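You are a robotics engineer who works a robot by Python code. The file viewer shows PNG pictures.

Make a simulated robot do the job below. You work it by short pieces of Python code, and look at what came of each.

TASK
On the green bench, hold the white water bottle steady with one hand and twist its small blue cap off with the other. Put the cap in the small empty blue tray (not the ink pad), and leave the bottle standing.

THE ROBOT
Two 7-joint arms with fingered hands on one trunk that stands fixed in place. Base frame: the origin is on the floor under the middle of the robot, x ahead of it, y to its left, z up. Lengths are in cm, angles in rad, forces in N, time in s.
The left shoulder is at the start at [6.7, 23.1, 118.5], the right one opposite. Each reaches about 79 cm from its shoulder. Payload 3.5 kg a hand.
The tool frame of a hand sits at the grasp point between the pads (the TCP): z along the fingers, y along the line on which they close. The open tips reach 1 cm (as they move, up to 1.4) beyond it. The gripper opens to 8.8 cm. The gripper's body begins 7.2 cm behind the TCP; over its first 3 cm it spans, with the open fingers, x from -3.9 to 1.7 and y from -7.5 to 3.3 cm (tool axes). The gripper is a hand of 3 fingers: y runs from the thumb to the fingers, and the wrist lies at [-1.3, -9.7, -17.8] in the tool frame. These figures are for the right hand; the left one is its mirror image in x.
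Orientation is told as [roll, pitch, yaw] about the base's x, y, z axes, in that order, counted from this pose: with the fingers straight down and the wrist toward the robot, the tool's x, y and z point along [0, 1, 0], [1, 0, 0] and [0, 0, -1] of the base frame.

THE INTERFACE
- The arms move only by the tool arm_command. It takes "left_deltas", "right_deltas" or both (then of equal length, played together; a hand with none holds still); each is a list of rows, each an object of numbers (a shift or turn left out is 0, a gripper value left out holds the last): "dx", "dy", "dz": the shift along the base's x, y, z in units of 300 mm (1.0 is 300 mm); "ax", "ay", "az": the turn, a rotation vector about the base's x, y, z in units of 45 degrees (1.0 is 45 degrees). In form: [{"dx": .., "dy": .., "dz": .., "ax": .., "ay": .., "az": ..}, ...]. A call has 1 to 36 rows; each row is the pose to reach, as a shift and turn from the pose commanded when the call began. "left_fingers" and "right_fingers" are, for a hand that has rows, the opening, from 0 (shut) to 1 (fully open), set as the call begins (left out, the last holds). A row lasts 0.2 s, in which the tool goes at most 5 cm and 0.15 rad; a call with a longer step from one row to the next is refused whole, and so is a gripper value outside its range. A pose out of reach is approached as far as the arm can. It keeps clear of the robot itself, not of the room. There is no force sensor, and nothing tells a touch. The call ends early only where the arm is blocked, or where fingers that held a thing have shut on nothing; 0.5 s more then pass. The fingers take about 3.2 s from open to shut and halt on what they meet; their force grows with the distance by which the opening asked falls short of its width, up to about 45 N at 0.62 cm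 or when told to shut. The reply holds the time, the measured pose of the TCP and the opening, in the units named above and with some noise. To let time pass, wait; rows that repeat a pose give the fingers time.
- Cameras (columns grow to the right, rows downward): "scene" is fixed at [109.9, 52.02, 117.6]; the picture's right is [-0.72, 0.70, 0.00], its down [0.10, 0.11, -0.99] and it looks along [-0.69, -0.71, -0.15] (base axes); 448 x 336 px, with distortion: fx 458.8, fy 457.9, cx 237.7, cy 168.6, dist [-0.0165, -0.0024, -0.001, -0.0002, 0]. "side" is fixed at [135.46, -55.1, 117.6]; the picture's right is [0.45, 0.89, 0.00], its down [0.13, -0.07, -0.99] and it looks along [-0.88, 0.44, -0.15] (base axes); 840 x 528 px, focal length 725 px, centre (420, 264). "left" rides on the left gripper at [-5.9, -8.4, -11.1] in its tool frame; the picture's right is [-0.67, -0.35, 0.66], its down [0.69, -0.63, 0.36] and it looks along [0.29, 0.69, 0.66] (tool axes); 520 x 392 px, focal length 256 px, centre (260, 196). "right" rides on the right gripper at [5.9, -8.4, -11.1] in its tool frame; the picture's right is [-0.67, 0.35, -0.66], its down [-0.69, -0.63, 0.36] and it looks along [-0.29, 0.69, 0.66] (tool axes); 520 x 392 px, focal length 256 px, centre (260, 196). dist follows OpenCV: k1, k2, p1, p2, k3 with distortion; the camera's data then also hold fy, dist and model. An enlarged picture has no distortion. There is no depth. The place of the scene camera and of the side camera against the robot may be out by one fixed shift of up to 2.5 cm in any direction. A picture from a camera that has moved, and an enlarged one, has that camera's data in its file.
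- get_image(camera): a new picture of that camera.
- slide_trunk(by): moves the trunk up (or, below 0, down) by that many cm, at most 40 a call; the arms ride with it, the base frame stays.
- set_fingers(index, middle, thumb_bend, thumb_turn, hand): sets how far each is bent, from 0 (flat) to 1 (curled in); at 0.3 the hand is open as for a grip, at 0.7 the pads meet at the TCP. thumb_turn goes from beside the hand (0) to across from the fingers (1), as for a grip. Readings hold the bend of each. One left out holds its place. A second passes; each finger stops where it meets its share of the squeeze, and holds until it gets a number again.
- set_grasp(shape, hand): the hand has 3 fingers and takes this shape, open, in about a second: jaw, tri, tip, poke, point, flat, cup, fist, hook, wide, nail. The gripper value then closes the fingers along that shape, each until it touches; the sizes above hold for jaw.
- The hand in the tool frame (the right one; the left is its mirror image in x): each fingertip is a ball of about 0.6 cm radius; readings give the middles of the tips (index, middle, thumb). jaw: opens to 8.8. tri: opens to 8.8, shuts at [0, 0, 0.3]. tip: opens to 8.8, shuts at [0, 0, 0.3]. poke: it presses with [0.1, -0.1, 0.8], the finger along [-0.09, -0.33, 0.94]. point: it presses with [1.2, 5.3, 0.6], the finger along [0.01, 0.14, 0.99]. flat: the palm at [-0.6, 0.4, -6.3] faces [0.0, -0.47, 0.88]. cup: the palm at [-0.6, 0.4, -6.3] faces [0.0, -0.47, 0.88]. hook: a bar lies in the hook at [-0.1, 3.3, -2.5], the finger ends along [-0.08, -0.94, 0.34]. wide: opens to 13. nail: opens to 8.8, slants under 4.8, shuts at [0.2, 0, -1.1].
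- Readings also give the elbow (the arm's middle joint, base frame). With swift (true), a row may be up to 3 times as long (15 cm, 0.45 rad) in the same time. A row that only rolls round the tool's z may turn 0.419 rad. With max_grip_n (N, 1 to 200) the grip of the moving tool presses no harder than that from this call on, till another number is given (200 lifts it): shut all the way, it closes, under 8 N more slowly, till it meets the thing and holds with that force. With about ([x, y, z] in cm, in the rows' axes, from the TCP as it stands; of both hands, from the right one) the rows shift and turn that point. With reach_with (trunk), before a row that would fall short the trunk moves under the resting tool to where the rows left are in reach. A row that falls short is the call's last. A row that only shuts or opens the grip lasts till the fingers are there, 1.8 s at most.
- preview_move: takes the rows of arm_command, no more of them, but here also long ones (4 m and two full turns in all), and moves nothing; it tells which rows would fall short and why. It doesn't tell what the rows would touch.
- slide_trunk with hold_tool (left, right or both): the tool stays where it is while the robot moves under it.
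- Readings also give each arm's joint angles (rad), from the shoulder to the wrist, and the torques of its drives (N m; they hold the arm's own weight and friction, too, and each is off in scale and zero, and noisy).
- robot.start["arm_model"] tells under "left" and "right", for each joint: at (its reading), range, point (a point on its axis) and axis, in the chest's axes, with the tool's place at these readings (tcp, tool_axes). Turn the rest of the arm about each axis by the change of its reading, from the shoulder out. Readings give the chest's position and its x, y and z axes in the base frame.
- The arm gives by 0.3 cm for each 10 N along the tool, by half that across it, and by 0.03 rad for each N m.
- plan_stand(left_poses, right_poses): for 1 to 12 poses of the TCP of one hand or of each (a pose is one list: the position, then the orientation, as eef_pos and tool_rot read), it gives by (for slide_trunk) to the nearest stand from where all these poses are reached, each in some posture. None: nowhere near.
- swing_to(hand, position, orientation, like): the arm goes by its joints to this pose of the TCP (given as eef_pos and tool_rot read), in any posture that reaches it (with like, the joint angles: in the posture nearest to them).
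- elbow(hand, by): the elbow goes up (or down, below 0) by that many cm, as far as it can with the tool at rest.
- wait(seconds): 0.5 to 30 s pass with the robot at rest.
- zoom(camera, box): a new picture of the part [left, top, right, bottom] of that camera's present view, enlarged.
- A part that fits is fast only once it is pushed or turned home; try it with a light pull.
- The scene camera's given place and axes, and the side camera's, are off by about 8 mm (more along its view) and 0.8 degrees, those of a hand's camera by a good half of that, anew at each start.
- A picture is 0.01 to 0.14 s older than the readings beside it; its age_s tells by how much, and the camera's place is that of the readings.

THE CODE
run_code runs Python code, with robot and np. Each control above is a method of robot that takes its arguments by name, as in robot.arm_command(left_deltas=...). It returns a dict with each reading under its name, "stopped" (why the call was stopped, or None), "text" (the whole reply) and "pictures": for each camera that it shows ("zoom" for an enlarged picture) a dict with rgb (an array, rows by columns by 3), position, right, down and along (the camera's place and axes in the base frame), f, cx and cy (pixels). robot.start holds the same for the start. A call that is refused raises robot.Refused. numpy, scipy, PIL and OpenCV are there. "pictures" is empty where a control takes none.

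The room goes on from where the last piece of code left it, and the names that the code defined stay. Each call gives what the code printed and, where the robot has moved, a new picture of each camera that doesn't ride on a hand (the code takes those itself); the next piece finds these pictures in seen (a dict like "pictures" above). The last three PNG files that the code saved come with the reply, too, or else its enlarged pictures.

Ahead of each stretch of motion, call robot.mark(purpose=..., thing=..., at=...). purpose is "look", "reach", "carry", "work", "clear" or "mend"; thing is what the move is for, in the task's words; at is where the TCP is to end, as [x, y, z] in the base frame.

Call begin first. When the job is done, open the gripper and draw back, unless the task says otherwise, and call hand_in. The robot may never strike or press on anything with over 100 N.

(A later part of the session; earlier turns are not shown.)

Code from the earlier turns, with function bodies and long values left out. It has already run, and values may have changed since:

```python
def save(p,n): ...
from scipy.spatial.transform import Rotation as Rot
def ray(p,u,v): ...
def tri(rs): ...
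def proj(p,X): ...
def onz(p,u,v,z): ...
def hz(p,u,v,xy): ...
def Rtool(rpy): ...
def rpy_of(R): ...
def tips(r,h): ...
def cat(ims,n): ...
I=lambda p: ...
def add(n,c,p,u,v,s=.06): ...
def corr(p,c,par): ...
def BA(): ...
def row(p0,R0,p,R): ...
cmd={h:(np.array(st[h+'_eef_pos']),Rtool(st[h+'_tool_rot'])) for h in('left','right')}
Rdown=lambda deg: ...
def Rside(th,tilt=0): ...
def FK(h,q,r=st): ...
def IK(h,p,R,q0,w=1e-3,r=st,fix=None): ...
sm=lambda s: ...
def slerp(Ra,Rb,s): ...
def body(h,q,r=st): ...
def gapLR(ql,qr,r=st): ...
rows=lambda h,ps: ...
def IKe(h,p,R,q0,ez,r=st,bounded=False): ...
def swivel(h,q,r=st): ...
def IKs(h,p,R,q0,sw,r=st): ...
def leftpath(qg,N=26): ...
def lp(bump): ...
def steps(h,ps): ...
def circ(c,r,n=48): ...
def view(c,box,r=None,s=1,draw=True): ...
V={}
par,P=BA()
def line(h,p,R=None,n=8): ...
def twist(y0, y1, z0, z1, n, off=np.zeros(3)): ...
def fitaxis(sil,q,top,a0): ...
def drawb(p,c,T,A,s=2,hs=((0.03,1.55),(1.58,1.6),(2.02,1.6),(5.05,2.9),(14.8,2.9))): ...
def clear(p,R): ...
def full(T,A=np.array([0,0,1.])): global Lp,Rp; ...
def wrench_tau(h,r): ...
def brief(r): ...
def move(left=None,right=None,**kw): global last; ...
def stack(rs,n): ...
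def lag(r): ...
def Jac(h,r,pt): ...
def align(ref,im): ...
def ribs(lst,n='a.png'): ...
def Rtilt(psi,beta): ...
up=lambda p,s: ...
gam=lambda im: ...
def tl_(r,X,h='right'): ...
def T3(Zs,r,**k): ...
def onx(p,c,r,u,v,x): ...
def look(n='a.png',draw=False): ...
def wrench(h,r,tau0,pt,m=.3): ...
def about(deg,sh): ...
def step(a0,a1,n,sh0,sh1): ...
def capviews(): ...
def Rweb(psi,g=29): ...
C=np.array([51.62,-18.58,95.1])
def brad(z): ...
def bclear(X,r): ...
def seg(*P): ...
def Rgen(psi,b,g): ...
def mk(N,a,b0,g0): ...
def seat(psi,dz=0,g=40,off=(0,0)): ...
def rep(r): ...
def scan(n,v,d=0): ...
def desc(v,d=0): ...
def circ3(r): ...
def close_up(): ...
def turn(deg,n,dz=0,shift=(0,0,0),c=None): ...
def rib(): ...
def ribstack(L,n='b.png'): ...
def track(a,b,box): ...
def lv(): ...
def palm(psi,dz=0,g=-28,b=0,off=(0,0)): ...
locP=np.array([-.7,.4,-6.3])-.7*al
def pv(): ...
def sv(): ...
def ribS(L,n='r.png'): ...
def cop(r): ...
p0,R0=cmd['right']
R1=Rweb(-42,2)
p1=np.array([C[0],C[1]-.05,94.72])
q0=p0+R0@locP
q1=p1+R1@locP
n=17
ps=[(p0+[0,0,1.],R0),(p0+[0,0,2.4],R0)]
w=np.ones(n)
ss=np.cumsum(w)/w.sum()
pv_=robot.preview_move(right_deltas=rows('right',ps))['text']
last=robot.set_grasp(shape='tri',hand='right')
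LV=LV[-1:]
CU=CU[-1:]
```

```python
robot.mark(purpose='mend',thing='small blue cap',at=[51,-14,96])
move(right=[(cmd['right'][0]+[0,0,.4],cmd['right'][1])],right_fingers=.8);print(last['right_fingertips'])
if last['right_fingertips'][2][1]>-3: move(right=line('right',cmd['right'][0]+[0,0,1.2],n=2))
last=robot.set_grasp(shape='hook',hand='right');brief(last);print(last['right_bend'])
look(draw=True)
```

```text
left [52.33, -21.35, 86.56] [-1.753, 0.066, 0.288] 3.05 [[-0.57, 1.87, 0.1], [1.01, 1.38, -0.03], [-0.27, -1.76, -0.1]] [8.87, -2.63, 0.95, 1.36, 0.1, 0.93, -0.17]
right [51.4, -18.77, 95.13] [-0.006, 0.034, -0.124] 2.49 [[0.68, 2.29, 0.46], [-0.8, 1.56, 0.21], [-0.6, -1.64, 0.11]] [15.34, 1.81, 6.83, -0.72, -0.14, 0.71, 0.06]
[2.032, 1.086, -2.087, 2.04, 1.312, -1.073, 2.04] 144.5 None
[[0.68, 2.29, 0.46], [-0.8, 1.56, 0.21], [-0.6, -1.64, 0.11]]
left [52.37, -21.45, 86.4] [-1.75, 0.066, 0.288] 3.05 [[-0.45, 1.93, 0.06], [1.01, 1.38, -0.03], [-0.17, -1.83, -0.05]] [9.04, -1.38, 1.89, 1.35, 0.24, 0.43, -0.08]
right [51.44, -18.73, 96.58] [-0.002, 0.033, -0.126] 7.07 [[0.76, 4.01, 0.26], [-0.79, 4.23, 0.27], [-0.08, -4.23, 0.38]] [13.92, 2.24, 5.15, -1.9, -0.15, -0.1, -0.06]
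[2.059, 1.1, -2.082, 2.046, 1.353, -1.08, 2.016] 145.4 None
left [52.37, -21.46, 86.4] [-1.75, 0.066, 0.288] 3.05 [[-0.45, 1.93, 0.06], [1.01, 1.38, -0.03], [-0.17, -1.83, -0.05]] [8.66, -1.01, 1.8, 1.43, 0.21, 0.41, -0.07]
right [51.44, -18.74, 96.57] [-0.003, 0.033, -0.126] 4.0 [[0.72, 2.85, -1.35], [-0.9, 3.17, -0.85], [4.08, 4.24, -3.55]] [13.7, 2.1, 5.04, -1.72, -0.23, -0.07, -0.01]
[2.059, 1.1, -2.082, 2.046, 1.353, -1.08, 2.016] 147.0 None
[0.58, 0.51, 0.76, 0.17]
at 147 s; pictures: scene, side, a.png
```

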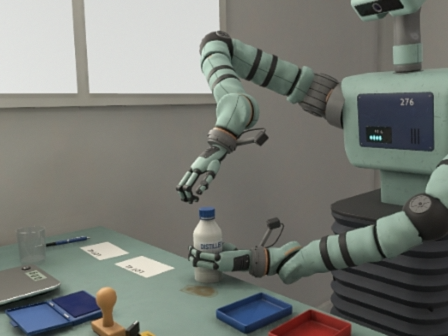

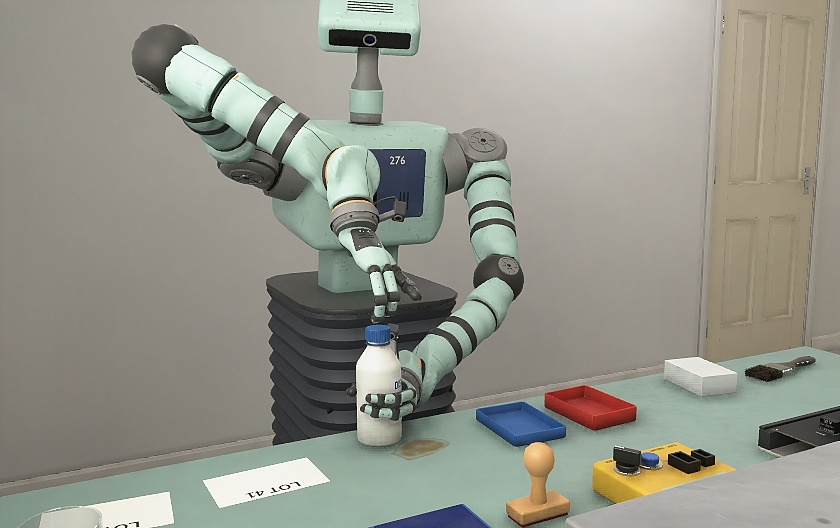

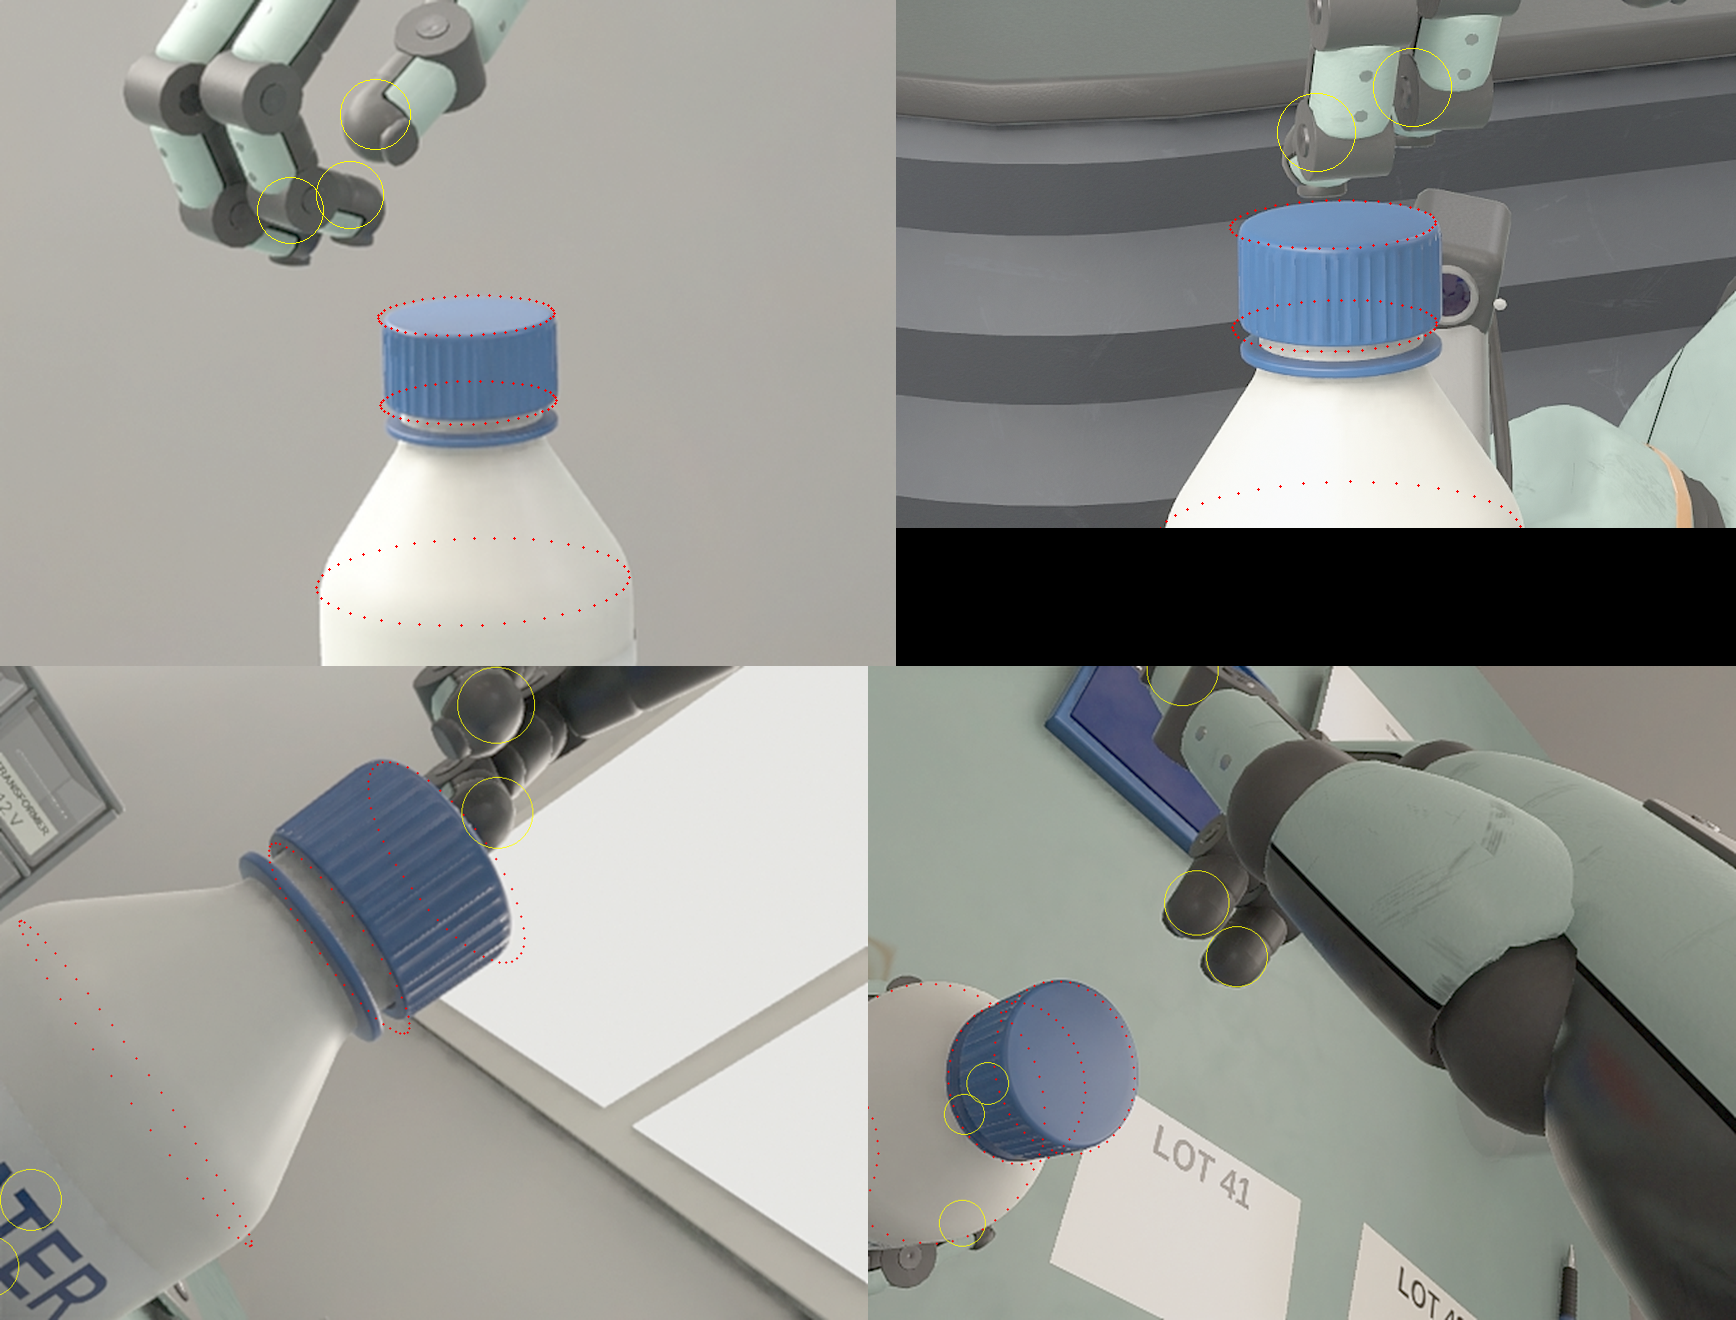

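```python
Q={k:corr(V[k],k,par) for k in V}
def onx(q,u,v,x,r=None):
    r=r or last;o,d=ray(q,u,v);R=Rtool(r['right_tool_rot']);o=R.T@(o-r['right_eef_pos']);d=R.T@d;return o+d*(x-o[0])/d[0]
for n,u,v,x in(('iPIP',273,100,1.5),('iDIP',301,203,1.4),('mPIP',190,98,-.15),('mDIP',238,216,-.25)):print(n,onx(Q['scene'],u/2,v/2,x).round(2))
C=np.array([51.6,-18.53,95.1])
al=np.array([0,.883,.469]);nn=np.array([0,-.469,.883]);MCP=np.array([0,2.65,-6.6])
def hook(psi,s=-1.3,n=2.6,x=-.08,z=94.35,tilt=8):
    R=Rdown(psi)@Rot.from_rotvec([0,np.pi/2,0]).as_matrix()
    R=R@Rot.from_rotvec(-al*np.radians(tilt)).as_matrix()
    loc=MCP+s*al+n*nn+[x,0,0];return np.array([C[0],C[1],z])-R@loc,R
p,R=hook(0);print(p,rpy_of(R),R@nn,R[:,0],p+R@[-1.3,-9.7,-17.8],p+R@[5.9,-8.4,-11.1])
print(robot.preview_move(right_deltas=rows('right',[hook(0,z=97)]+[hook(a) for a in range(0,121,20)]))['text'])
```

```text
iPIP [ 1.5   4.76 -3.51]
iDIP [ 1.4   4.26 -1.55]
mPIP [-0.15  5.5  -3.42]
mDIP [-0.25  4.62 -1.1 ]
[ 51.33 -13.64  93.81] [ 1.45 -0.07  0.  ] [-0.46  0.87 -0.14] [-0.07  0.12  0.99] [ 41.67 -31.51  94.07] [ 42.52 -23.97 100.47]
right hand would fall short: row 6, 7, 8 (row 6: joint 6 at its end (1 is at the shoulder); short by 0.7 cm and 0.122 rad; no clear posture reaches the last pose from here; with reach_with the robot looks for a place from which the rows are in reach)
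right fingertips at the last pose, as now bent (base frame): [[47.1, -18.1, 95.0], [46.6, -17.9, 93.4], [48.1, -16.2, 98.7]]
at 147 s; pictures: scene, side
```

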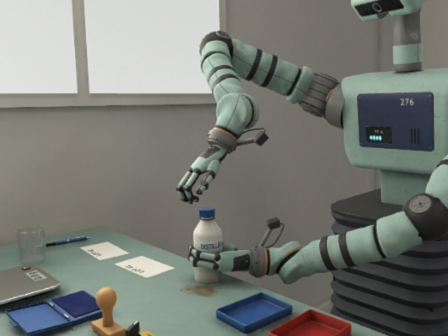

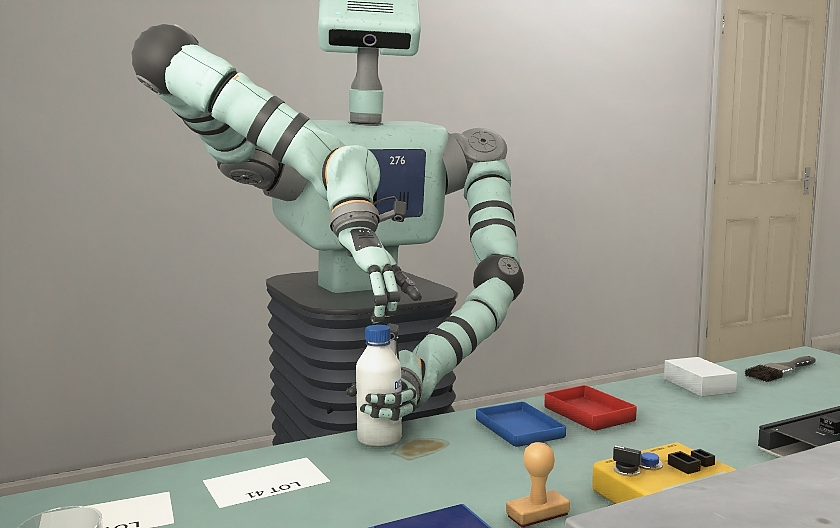

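```python
def chain(pts,n=5):
    pts=np.array(pts,float);return np.vstack([a+(b-a)*np.linspace(0,1,n)[:,None] for a,b in zip(pts,pts[1:])])
HK=np.vstack([chain([[.8,-2,-9],[.8,2.5,-6.65],[.8,4.76,-3.5],[.75,4.26,-1.55],[.72,2.85,-1.35],[.72,0,-2]]),chain([[-1.5,-4,-10],[-1.5,2.3,-6.7],[-.85,2.8,-6.55],[-.9,5.5,-3.42],[-.9,4.62,-1.1],[-.9,3.17,-.85],[-.9,1.5,-.8],[-.9,0,-1.6]])])
p0,R0=cmd['right'];p1,R1=hook(-15,n=2.9,z=97.6);lc=MCP-1.3*al+2.9*nn
n=14;w=np.ones(n);w[[0,-1]]=.3;w[[1,-2]]=.7;ps=[]
for s in np.cumsum(w)/w.sum():
    R=slerp(R0,R1,s);q=(p0+R0@lc)*(1-s)+(p1+R1@lc)*s+[0,0,.7*np.sin(np.pi*s)];ps.append((q-R@lc,R))
cl=[round(float(bclear(p+HK@R.T,.8)),1) for p,R in ps];print(cl,steps('right',ps));assert min(cl)>.3
robot.mark(purpose='reach',thing='small blue cap',at=hook(-15)[0].round(1).tolist())
move(right=ps,right_fingers=.6,max_grip_n=200);print(last['right_bend']);look(draw=True)
```

```text
[1.1, 1.0, 0.9, 0.8, 0.8, 0.8, 0.9, 1.0, 1.0, 1.0, 1.0, 1.0, 1.0, 1.0] (np.float64(0.5741122829452073), 0.12110789862686991)
left [52.37, -21.47, 86.4] [-1.75, 0.066, 0.288] 3.05 [[-0.45, 1.93, 0.06], [1.01, 1.38, -0.03], [-0.17, -1.83, -0.05]] [8.88, -1.8, 1.79, 1.47, 0.07, 0.29, -0.02]
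right [52.64, -14.03, 97.26] [1.442, -0.066, -0.258] 2.36 [[0.58, 1.17, -2.44], [-0.84, 1.39, -2.02], [4.04, 4.07, -3.52]] [8.78, 8.26, 5.96, 3.47, -0.14, 0.13, -0.12]
[0.463, 0.991, -0.616, 1.958, -0.131, -0.164, 2.641] 150.2 None
[0.78, 0.76, 0.78, 0.13]
at 150 s; pictures: scene, side, a.png
```

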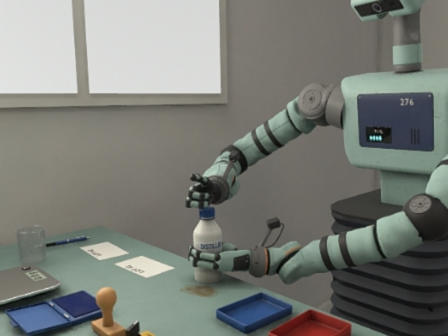

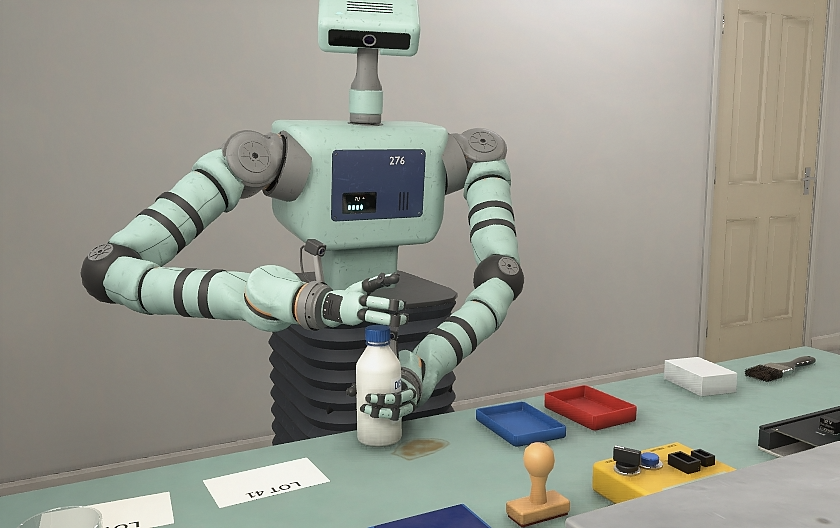

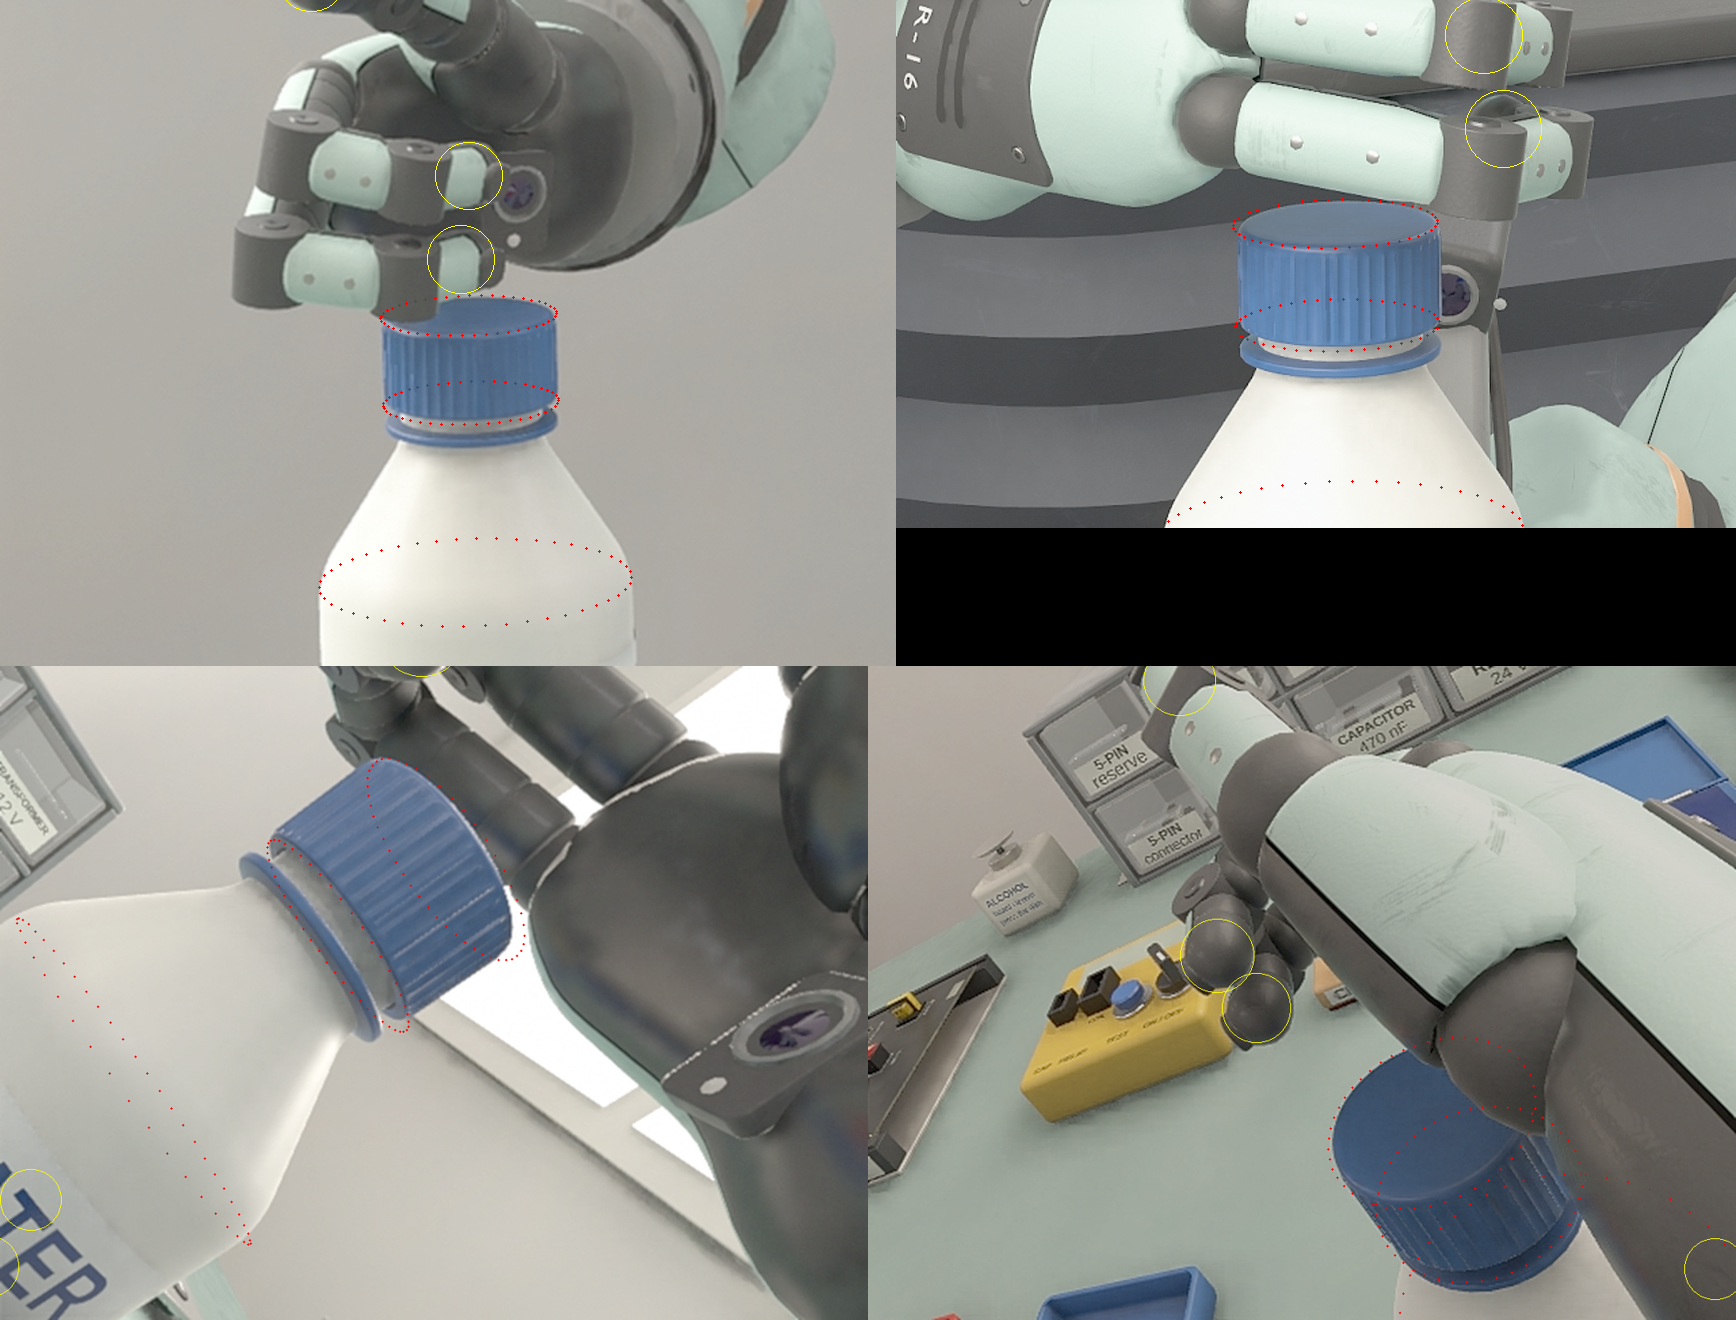

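```python
last=robot.set_fingers(index=.7,middle=.7,hand='right');brief(last);print(last['right_bend'])
move(right=line('right',*hook(-15,s=-1.0,n=2.75,z=94.3,tilt=4),n=5));print(last['right_bend'],tips(last,'right'))
def pf(X):d=np.array(X)-MCP;return np.array([X[0],d@al,d@nn]).round(2)
def wr(r):print('cap',pf(tl_(r,[C[0],C[1],94.32])),'tips',[pf(t) for t in r['right_fingertips']],'R,z',[(round(float(np.hypot(*(t-C)[:2])),2),round(float(t[2]),2)) for t in tips(r,'right')])
wr(last);tau0=np.array(last['right_joint torques']);tau0L=np.array(last['left_joint torques']);look()
```

```text
left [52.37, -21.47, 86.4] [-1.75, 0.066, 0.288] 3.05 [[-0.45, 1.93, 0.06], [1.01, 1.38, -0.03], [-0.17, -1.83, -0.05]] [8.76, -1.22, 1.85, 1.62, 0.19, 0.39, -0.06]
right [52.65, -13.99, 97.28] [1.443, -0.066, -0.259] 5.09 [[0.37, -0.94, -1.12], [-0.99, 0.33, -0.05], [4.04, 4.07, -3.52]] [9.39, 8.93, 5.82, 3.35, -0.07, 0.21, -0.07]
[0.461, 0.99, -0.616, 1.958, -0.131, -0.166, 2.639] 151.4 None
[0.8, 0.72, 0.78, 0.13]
left [52.33, -21.45, 86.41] [-1.752, 0.066, 0.288] 3.05 [[-0.45, 1.93, 0.06], [1.01, 1.38, -0.03], [-0.17, -1.83, -0.05]] [8.64, -0.71, 2.25, 1.86, 0.22, 0.27, -0.1]
right [52.3, -13.87, 94.45] [1.497, -0.041, -0.255] 4.75 [[0.52, 0.68, 0.44], [-0.95, 0.53, 0.24], [4.04, 4.07, -3.52]] [3.69, 8.19, 0.31, 1.19, 0.1, -0.22, 0.02]
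[0.379, 0.881, -0.567, 1.88, -0.192, -0.052, 2.576] 152.9 None
[0.68, 0.7, 0.8, 0.25] [[ 53.06 -13.57  94.96]
 [ 52.89 -13.85  93.51]
 [ 55.25 -17.96  98.9 ]]
cap [-0.5  -1.    2.72] tips [array([0.52, 1.56, 7.14]), array([-0.95,  1.34,  7.03]), array([4.04, 2.7 , 2.05])] R,z [(5.17, 94.96), (4.86, 93.51), (3.7, 98.9)]
at 153 s; pictures: scene, side, a.png
```

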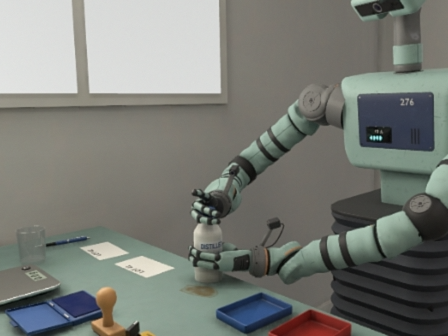

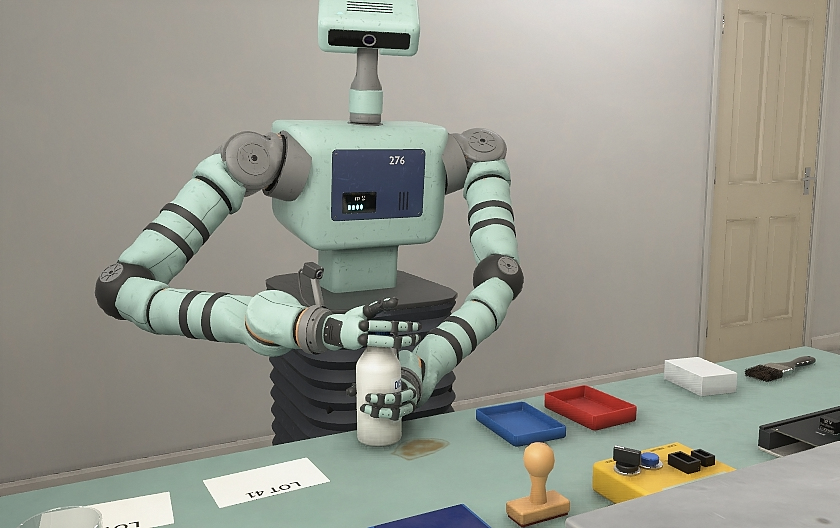

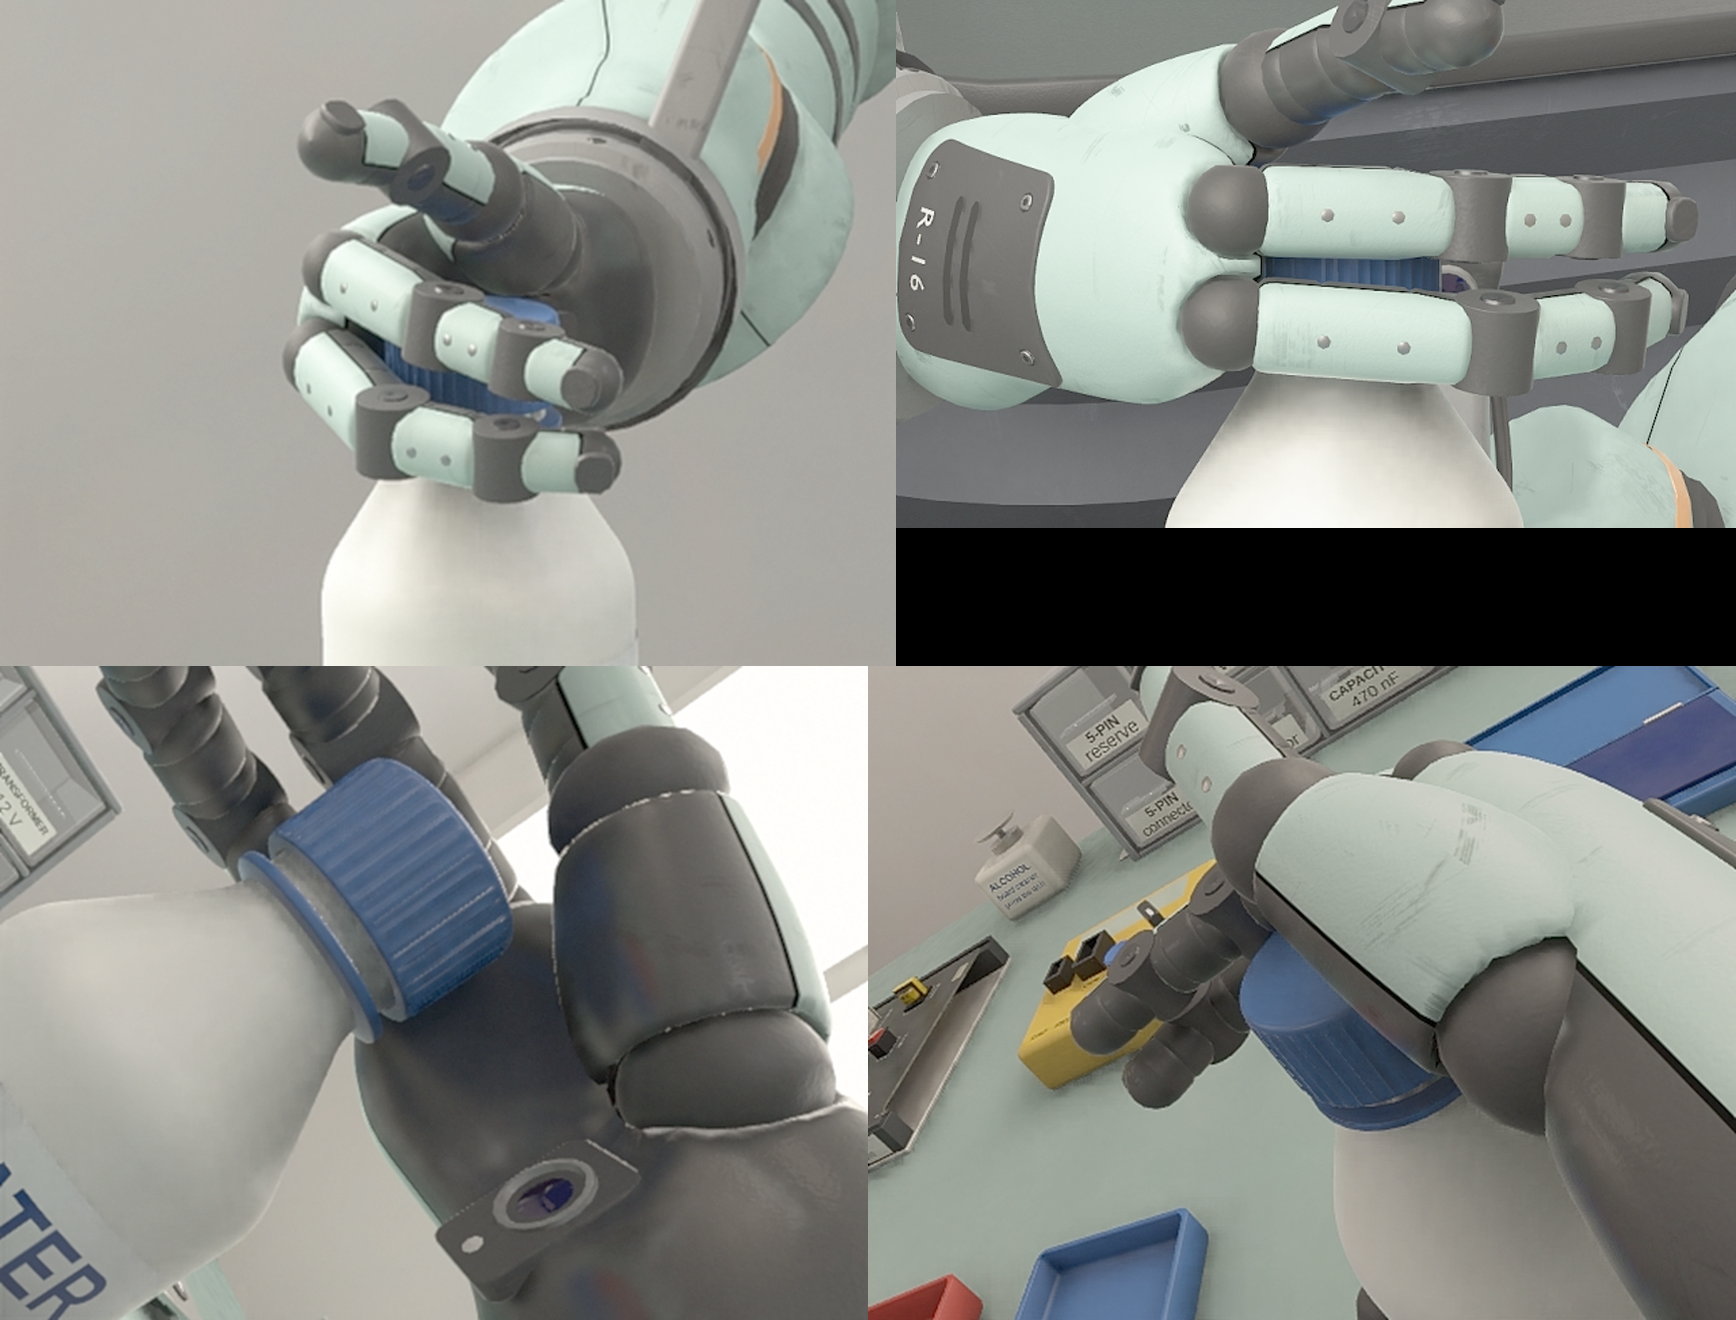

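```python
move(right=line('right',*hook(-15,s=-1.0,n=2.65,z=94.52,tilt=9),n=2));wr(last)
tau0=np.array(last['right_joint torques']);tau0L=np.array(last['left_joint torques']);LV=[lv()]
last=robot.set_fingers(index=1,middle=1,hand='right');brief(last);print(last['right_bend']);wr(last);rep(last);look()
```

```text
left [52.37, -21.5, 86.34] [-1.752, 0.066, 0.288] 3.05 [[-0.45, 1.93, 0.06], [1.01, 1.38, -0.03], [-0.17, -1.83, -0.05]] [8.97, -0.58, 2.2, 1.01, 0.21, 0.25, -0.01]
right [52.2, -13.92, 94.18] [1.425, -0.075, -0.258] 4.68 [[0.39, 1.07, 0.5], [-0.95, 0.53, 0.24], [4.04, 4.07, -3.52]] [6.5, 8.04, 2.73, 3.32, 0.05, 0.17, 0.02]
[0.405, 0.925, -0.604, 1.906, -0.183, -0.115, 2.567] 153.8 None
cap [-0.58 -0.86  2.75] tips [array([0.39, 1.93, 7.01]), array([-0.95,  1.34,  7.03]), array([4.04, 2.7 , 2.05])] R,z [(5.18, 94.57), (4.71, 93.25), (3.56, 98.98)]
left [52.07, -21.54, 86.53] [-1.748, 0.057, 0.293] 3.1 [[-0.56, 1.75, -0.03], [1.01, 1.38, -0.03], [0.03, -1.81, -0.01]] [8.1, 3.59, 3.4, -1.86, 1.63, 0.88, 0.22]
right [52.43, -13.78, 94.06] [1.423, -0.075, -0.251] 6.0 [[-0.1, -1.94, -1.86], [-0.65, -2.04, -3.98], [4.04, 4.07, -3.52]] [5.07, 8.8, 1.26, 4.27, 0.07, 0.76, -0.03]
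[0.415, 0.927, -0.613, 1.895, -0.182, -0.103, 2.566] 155.1 None
[0.85, 0.95, 0.78, 0.14]
cap [-0.48 -1.14  2.66] tips [array([-0.1 , -1.83,  6.34]), array([-0.65, -2.91,  4.51]), array([4.04, 2.7 , 2.05])] R,z [(3.76, 94.09), (2.53, 93.85), (3.86, 98.87)]
wrench [-6.39 -2.03 -0.66 -0.01  0.05  0.47] [3.26 2.25 1.28 0.18 0.23 0.39] cap in tool [ 0.29  0.45 -4.9 ] defl [0.1  0.09 0.15] [-0.5  0.   0.3]
dtau [-1.43  0.76 -1.47  0.95  0.02  0.59 -0.05] L [-0.87  4.17  1.2  -2.87  1.42  0.63  0.23]
at 155 s; pictures: scene, side, a.png
```

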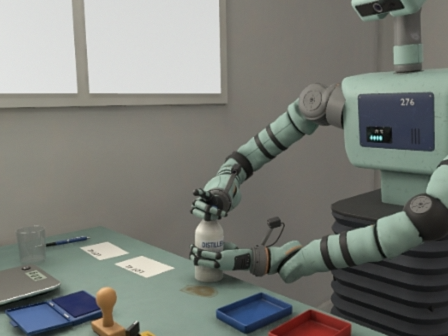

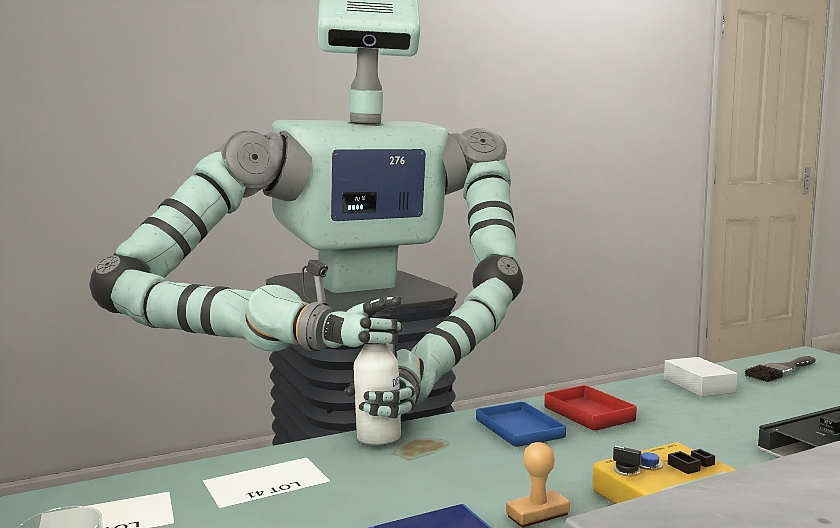

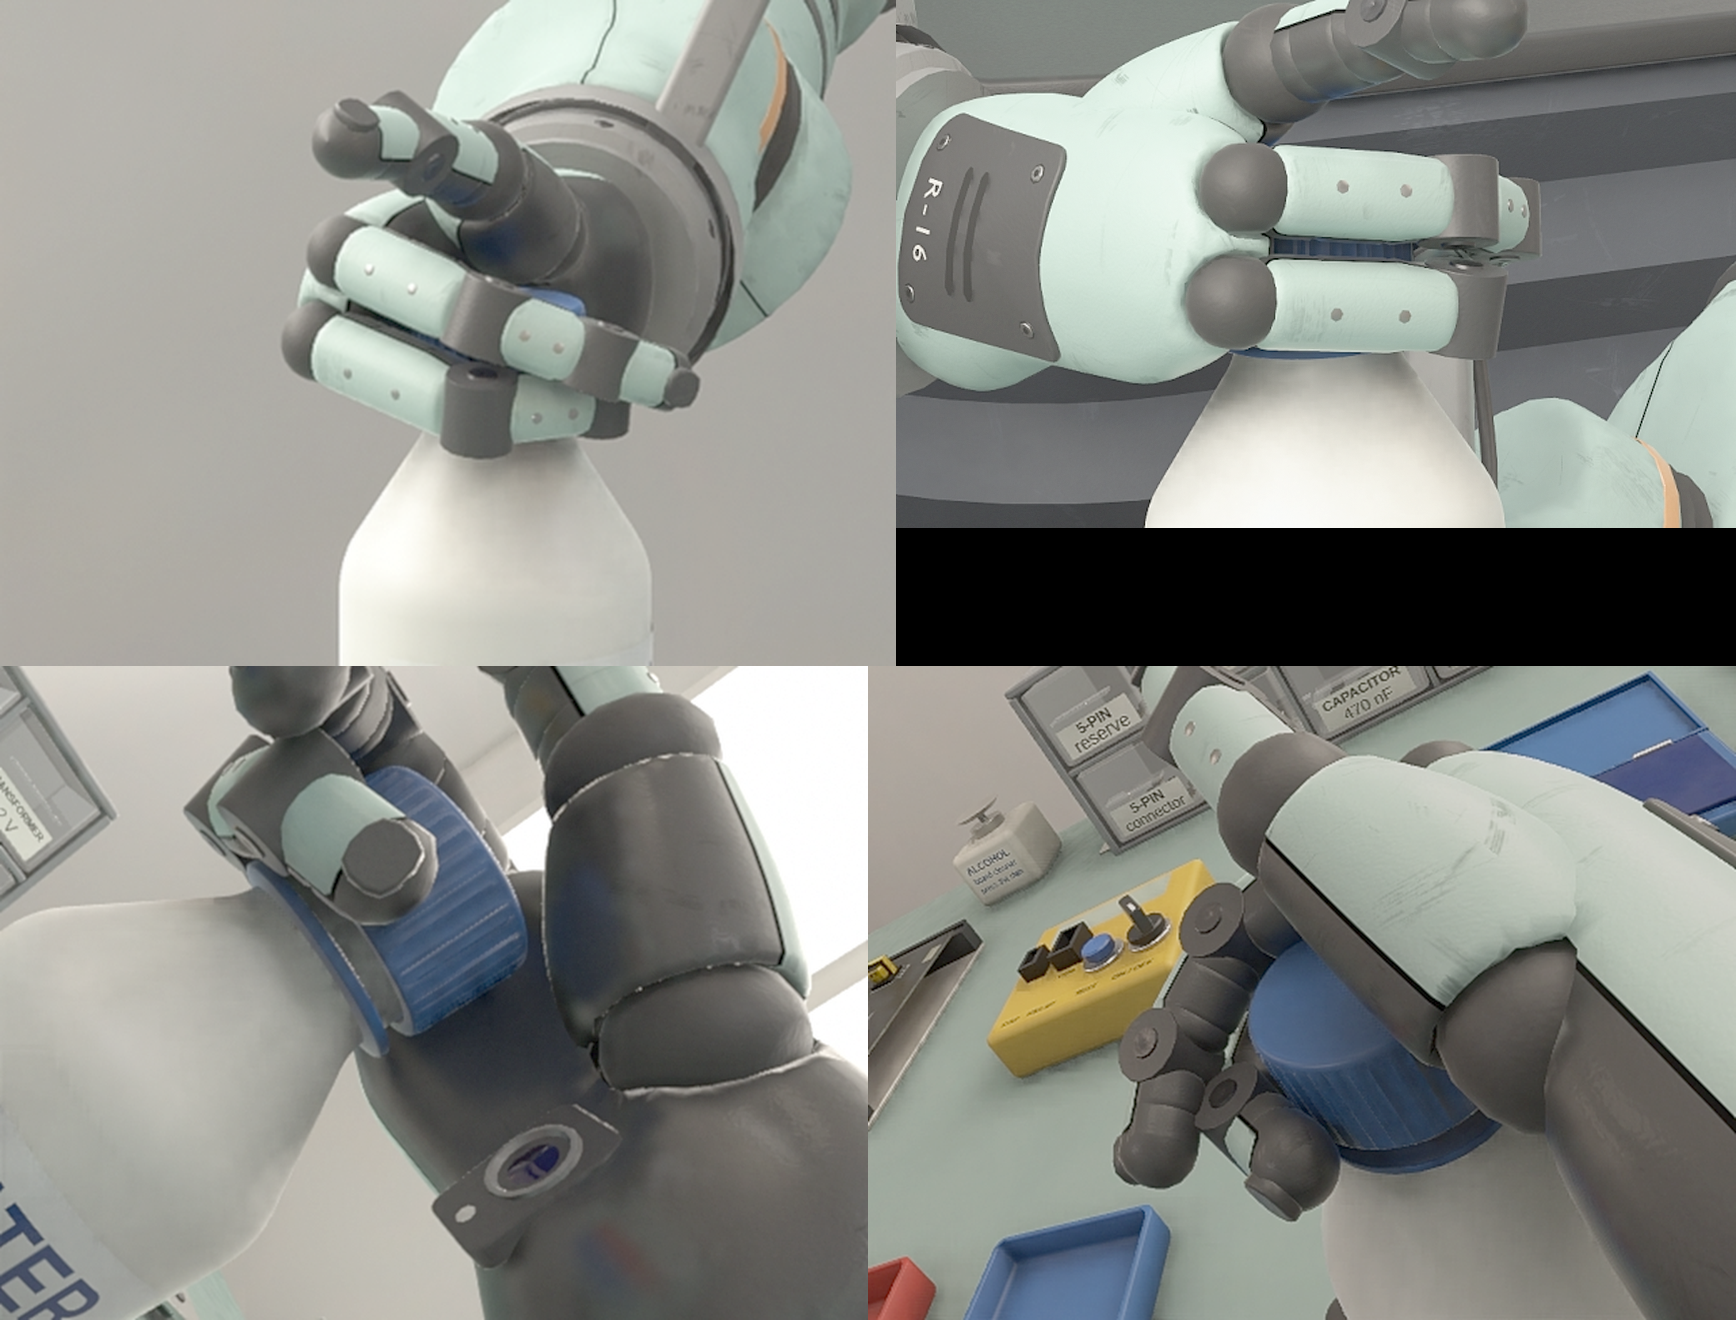

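```python
move(right=line('right',*hook(-15,s=-1.55,n=2.65,z=94.6,tilt=9),n=2));wr(last);rep(last)
last=robot.set_fingers(index=1,middle=1,hand='right');brief(last);print(last['right_bend']);wr(last);rep(last);look()
```

```text
left [52.19, -21.41, 86.55] [-1.748, 0.064, 0.291] 3.09 [[-0.56, 1.75, -0.03], [1.01, 1.38, -0.03], [-0.02, -1.73, -0.07]] [8.39, 1.23, 2.72, -0.82, 0.96, 0.57, 0.01]
right [52.66, -13.64, 94.16] [1.427, -0.072, -0.255] 6.17 [[-0.48, -1.98, -2.38], [-0.67, -2.04, -4.4], [4.04, 4.07, -3.52]] [6.56, 7.58, 3.93, 4.66, -0.09, 0.52, -0.09]
[0.429, 0.918, -0.618, 1.883, -0.176, -0.108, 2.566] 156.0 None
cap [-0.57 -1.38  2.58] tips [array([-0.48, -2.11,  5.9 ]), array([-0.67, -3.11,  4.14]), array([4.04, 2.7 , 2.05])] R,z [(3.37, 93.88), (2.31, 93.98), (4.1, 98.94)]
wrench [-4.05 -1.42  3.55 -0.02 -0.1  -0.01] [3.25 2.23 1.29 0.18 0.23 0.39] cap in tool [ 0.2   0.27 -5.08] defl [-0.2   0.1   0.17] [-0.2  0.1  0.1]
dtau [ 0.06 -0.46  1.2   1.34 -0.14  0.35 -0.11] L [-0.58  1.81  0.52 -1.83  0.75  0.32  0.02]
left [52.47, -21.22, 86.42] [-1.749, 0.068, 0.277] 3.04 [[-0.56, 1.86, -0.01], [0.9, 1.28, -0.04], [-0.13, -1.83, -0.14]] [8.09, -2.38, 1.61, 2.36, -0.24, -0.1, -0.21]
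right [52.54, -13.63, 94.24] [1.426, -0.065, -0.264] 5.3 [[-0.12, -1.22, -4.39], [-0.77, -0.86, -3.49], [4.04, 4.07, -3.52]] [8.19, 8.97, 5.07, 0.49, -0.11, -1.02, -0.25]
[0.422, 0.922, -0.616, 1.901, -0.168, -0.133, 2.574] 157.2 None
[0.98, 0.91, 0.78, 0.14]
cap [-0.66 -1.23  2.54] tips [array([-0.12, -2.38,  3.77]), array([-0.77, -1.64,  4.39]), array([4.04, 2.7 , 2.05])] R,z [(1.73, 94.67), (1.86, 93.93), (3.98, 99.0)]
wrench [11.01 -1.23 -0.59 -0.32 -0.17 -0.01] [3.23 2.27 1.28 0.17 0.23 0.38] cap in tool [ 0.11  0.43 -5.04] defl [-0.32  0.11  0.25] [-0.2  0.6 -0.4]
dtau [ 1.69  0.93  2.34 -2.83 -0.16 -1.19 -0.27] L [-0.88 -1.8  -0.59  1.35 -0.45 -0.35 -0.2 ]
at 157 s; pictures: scene, side, a.png
```

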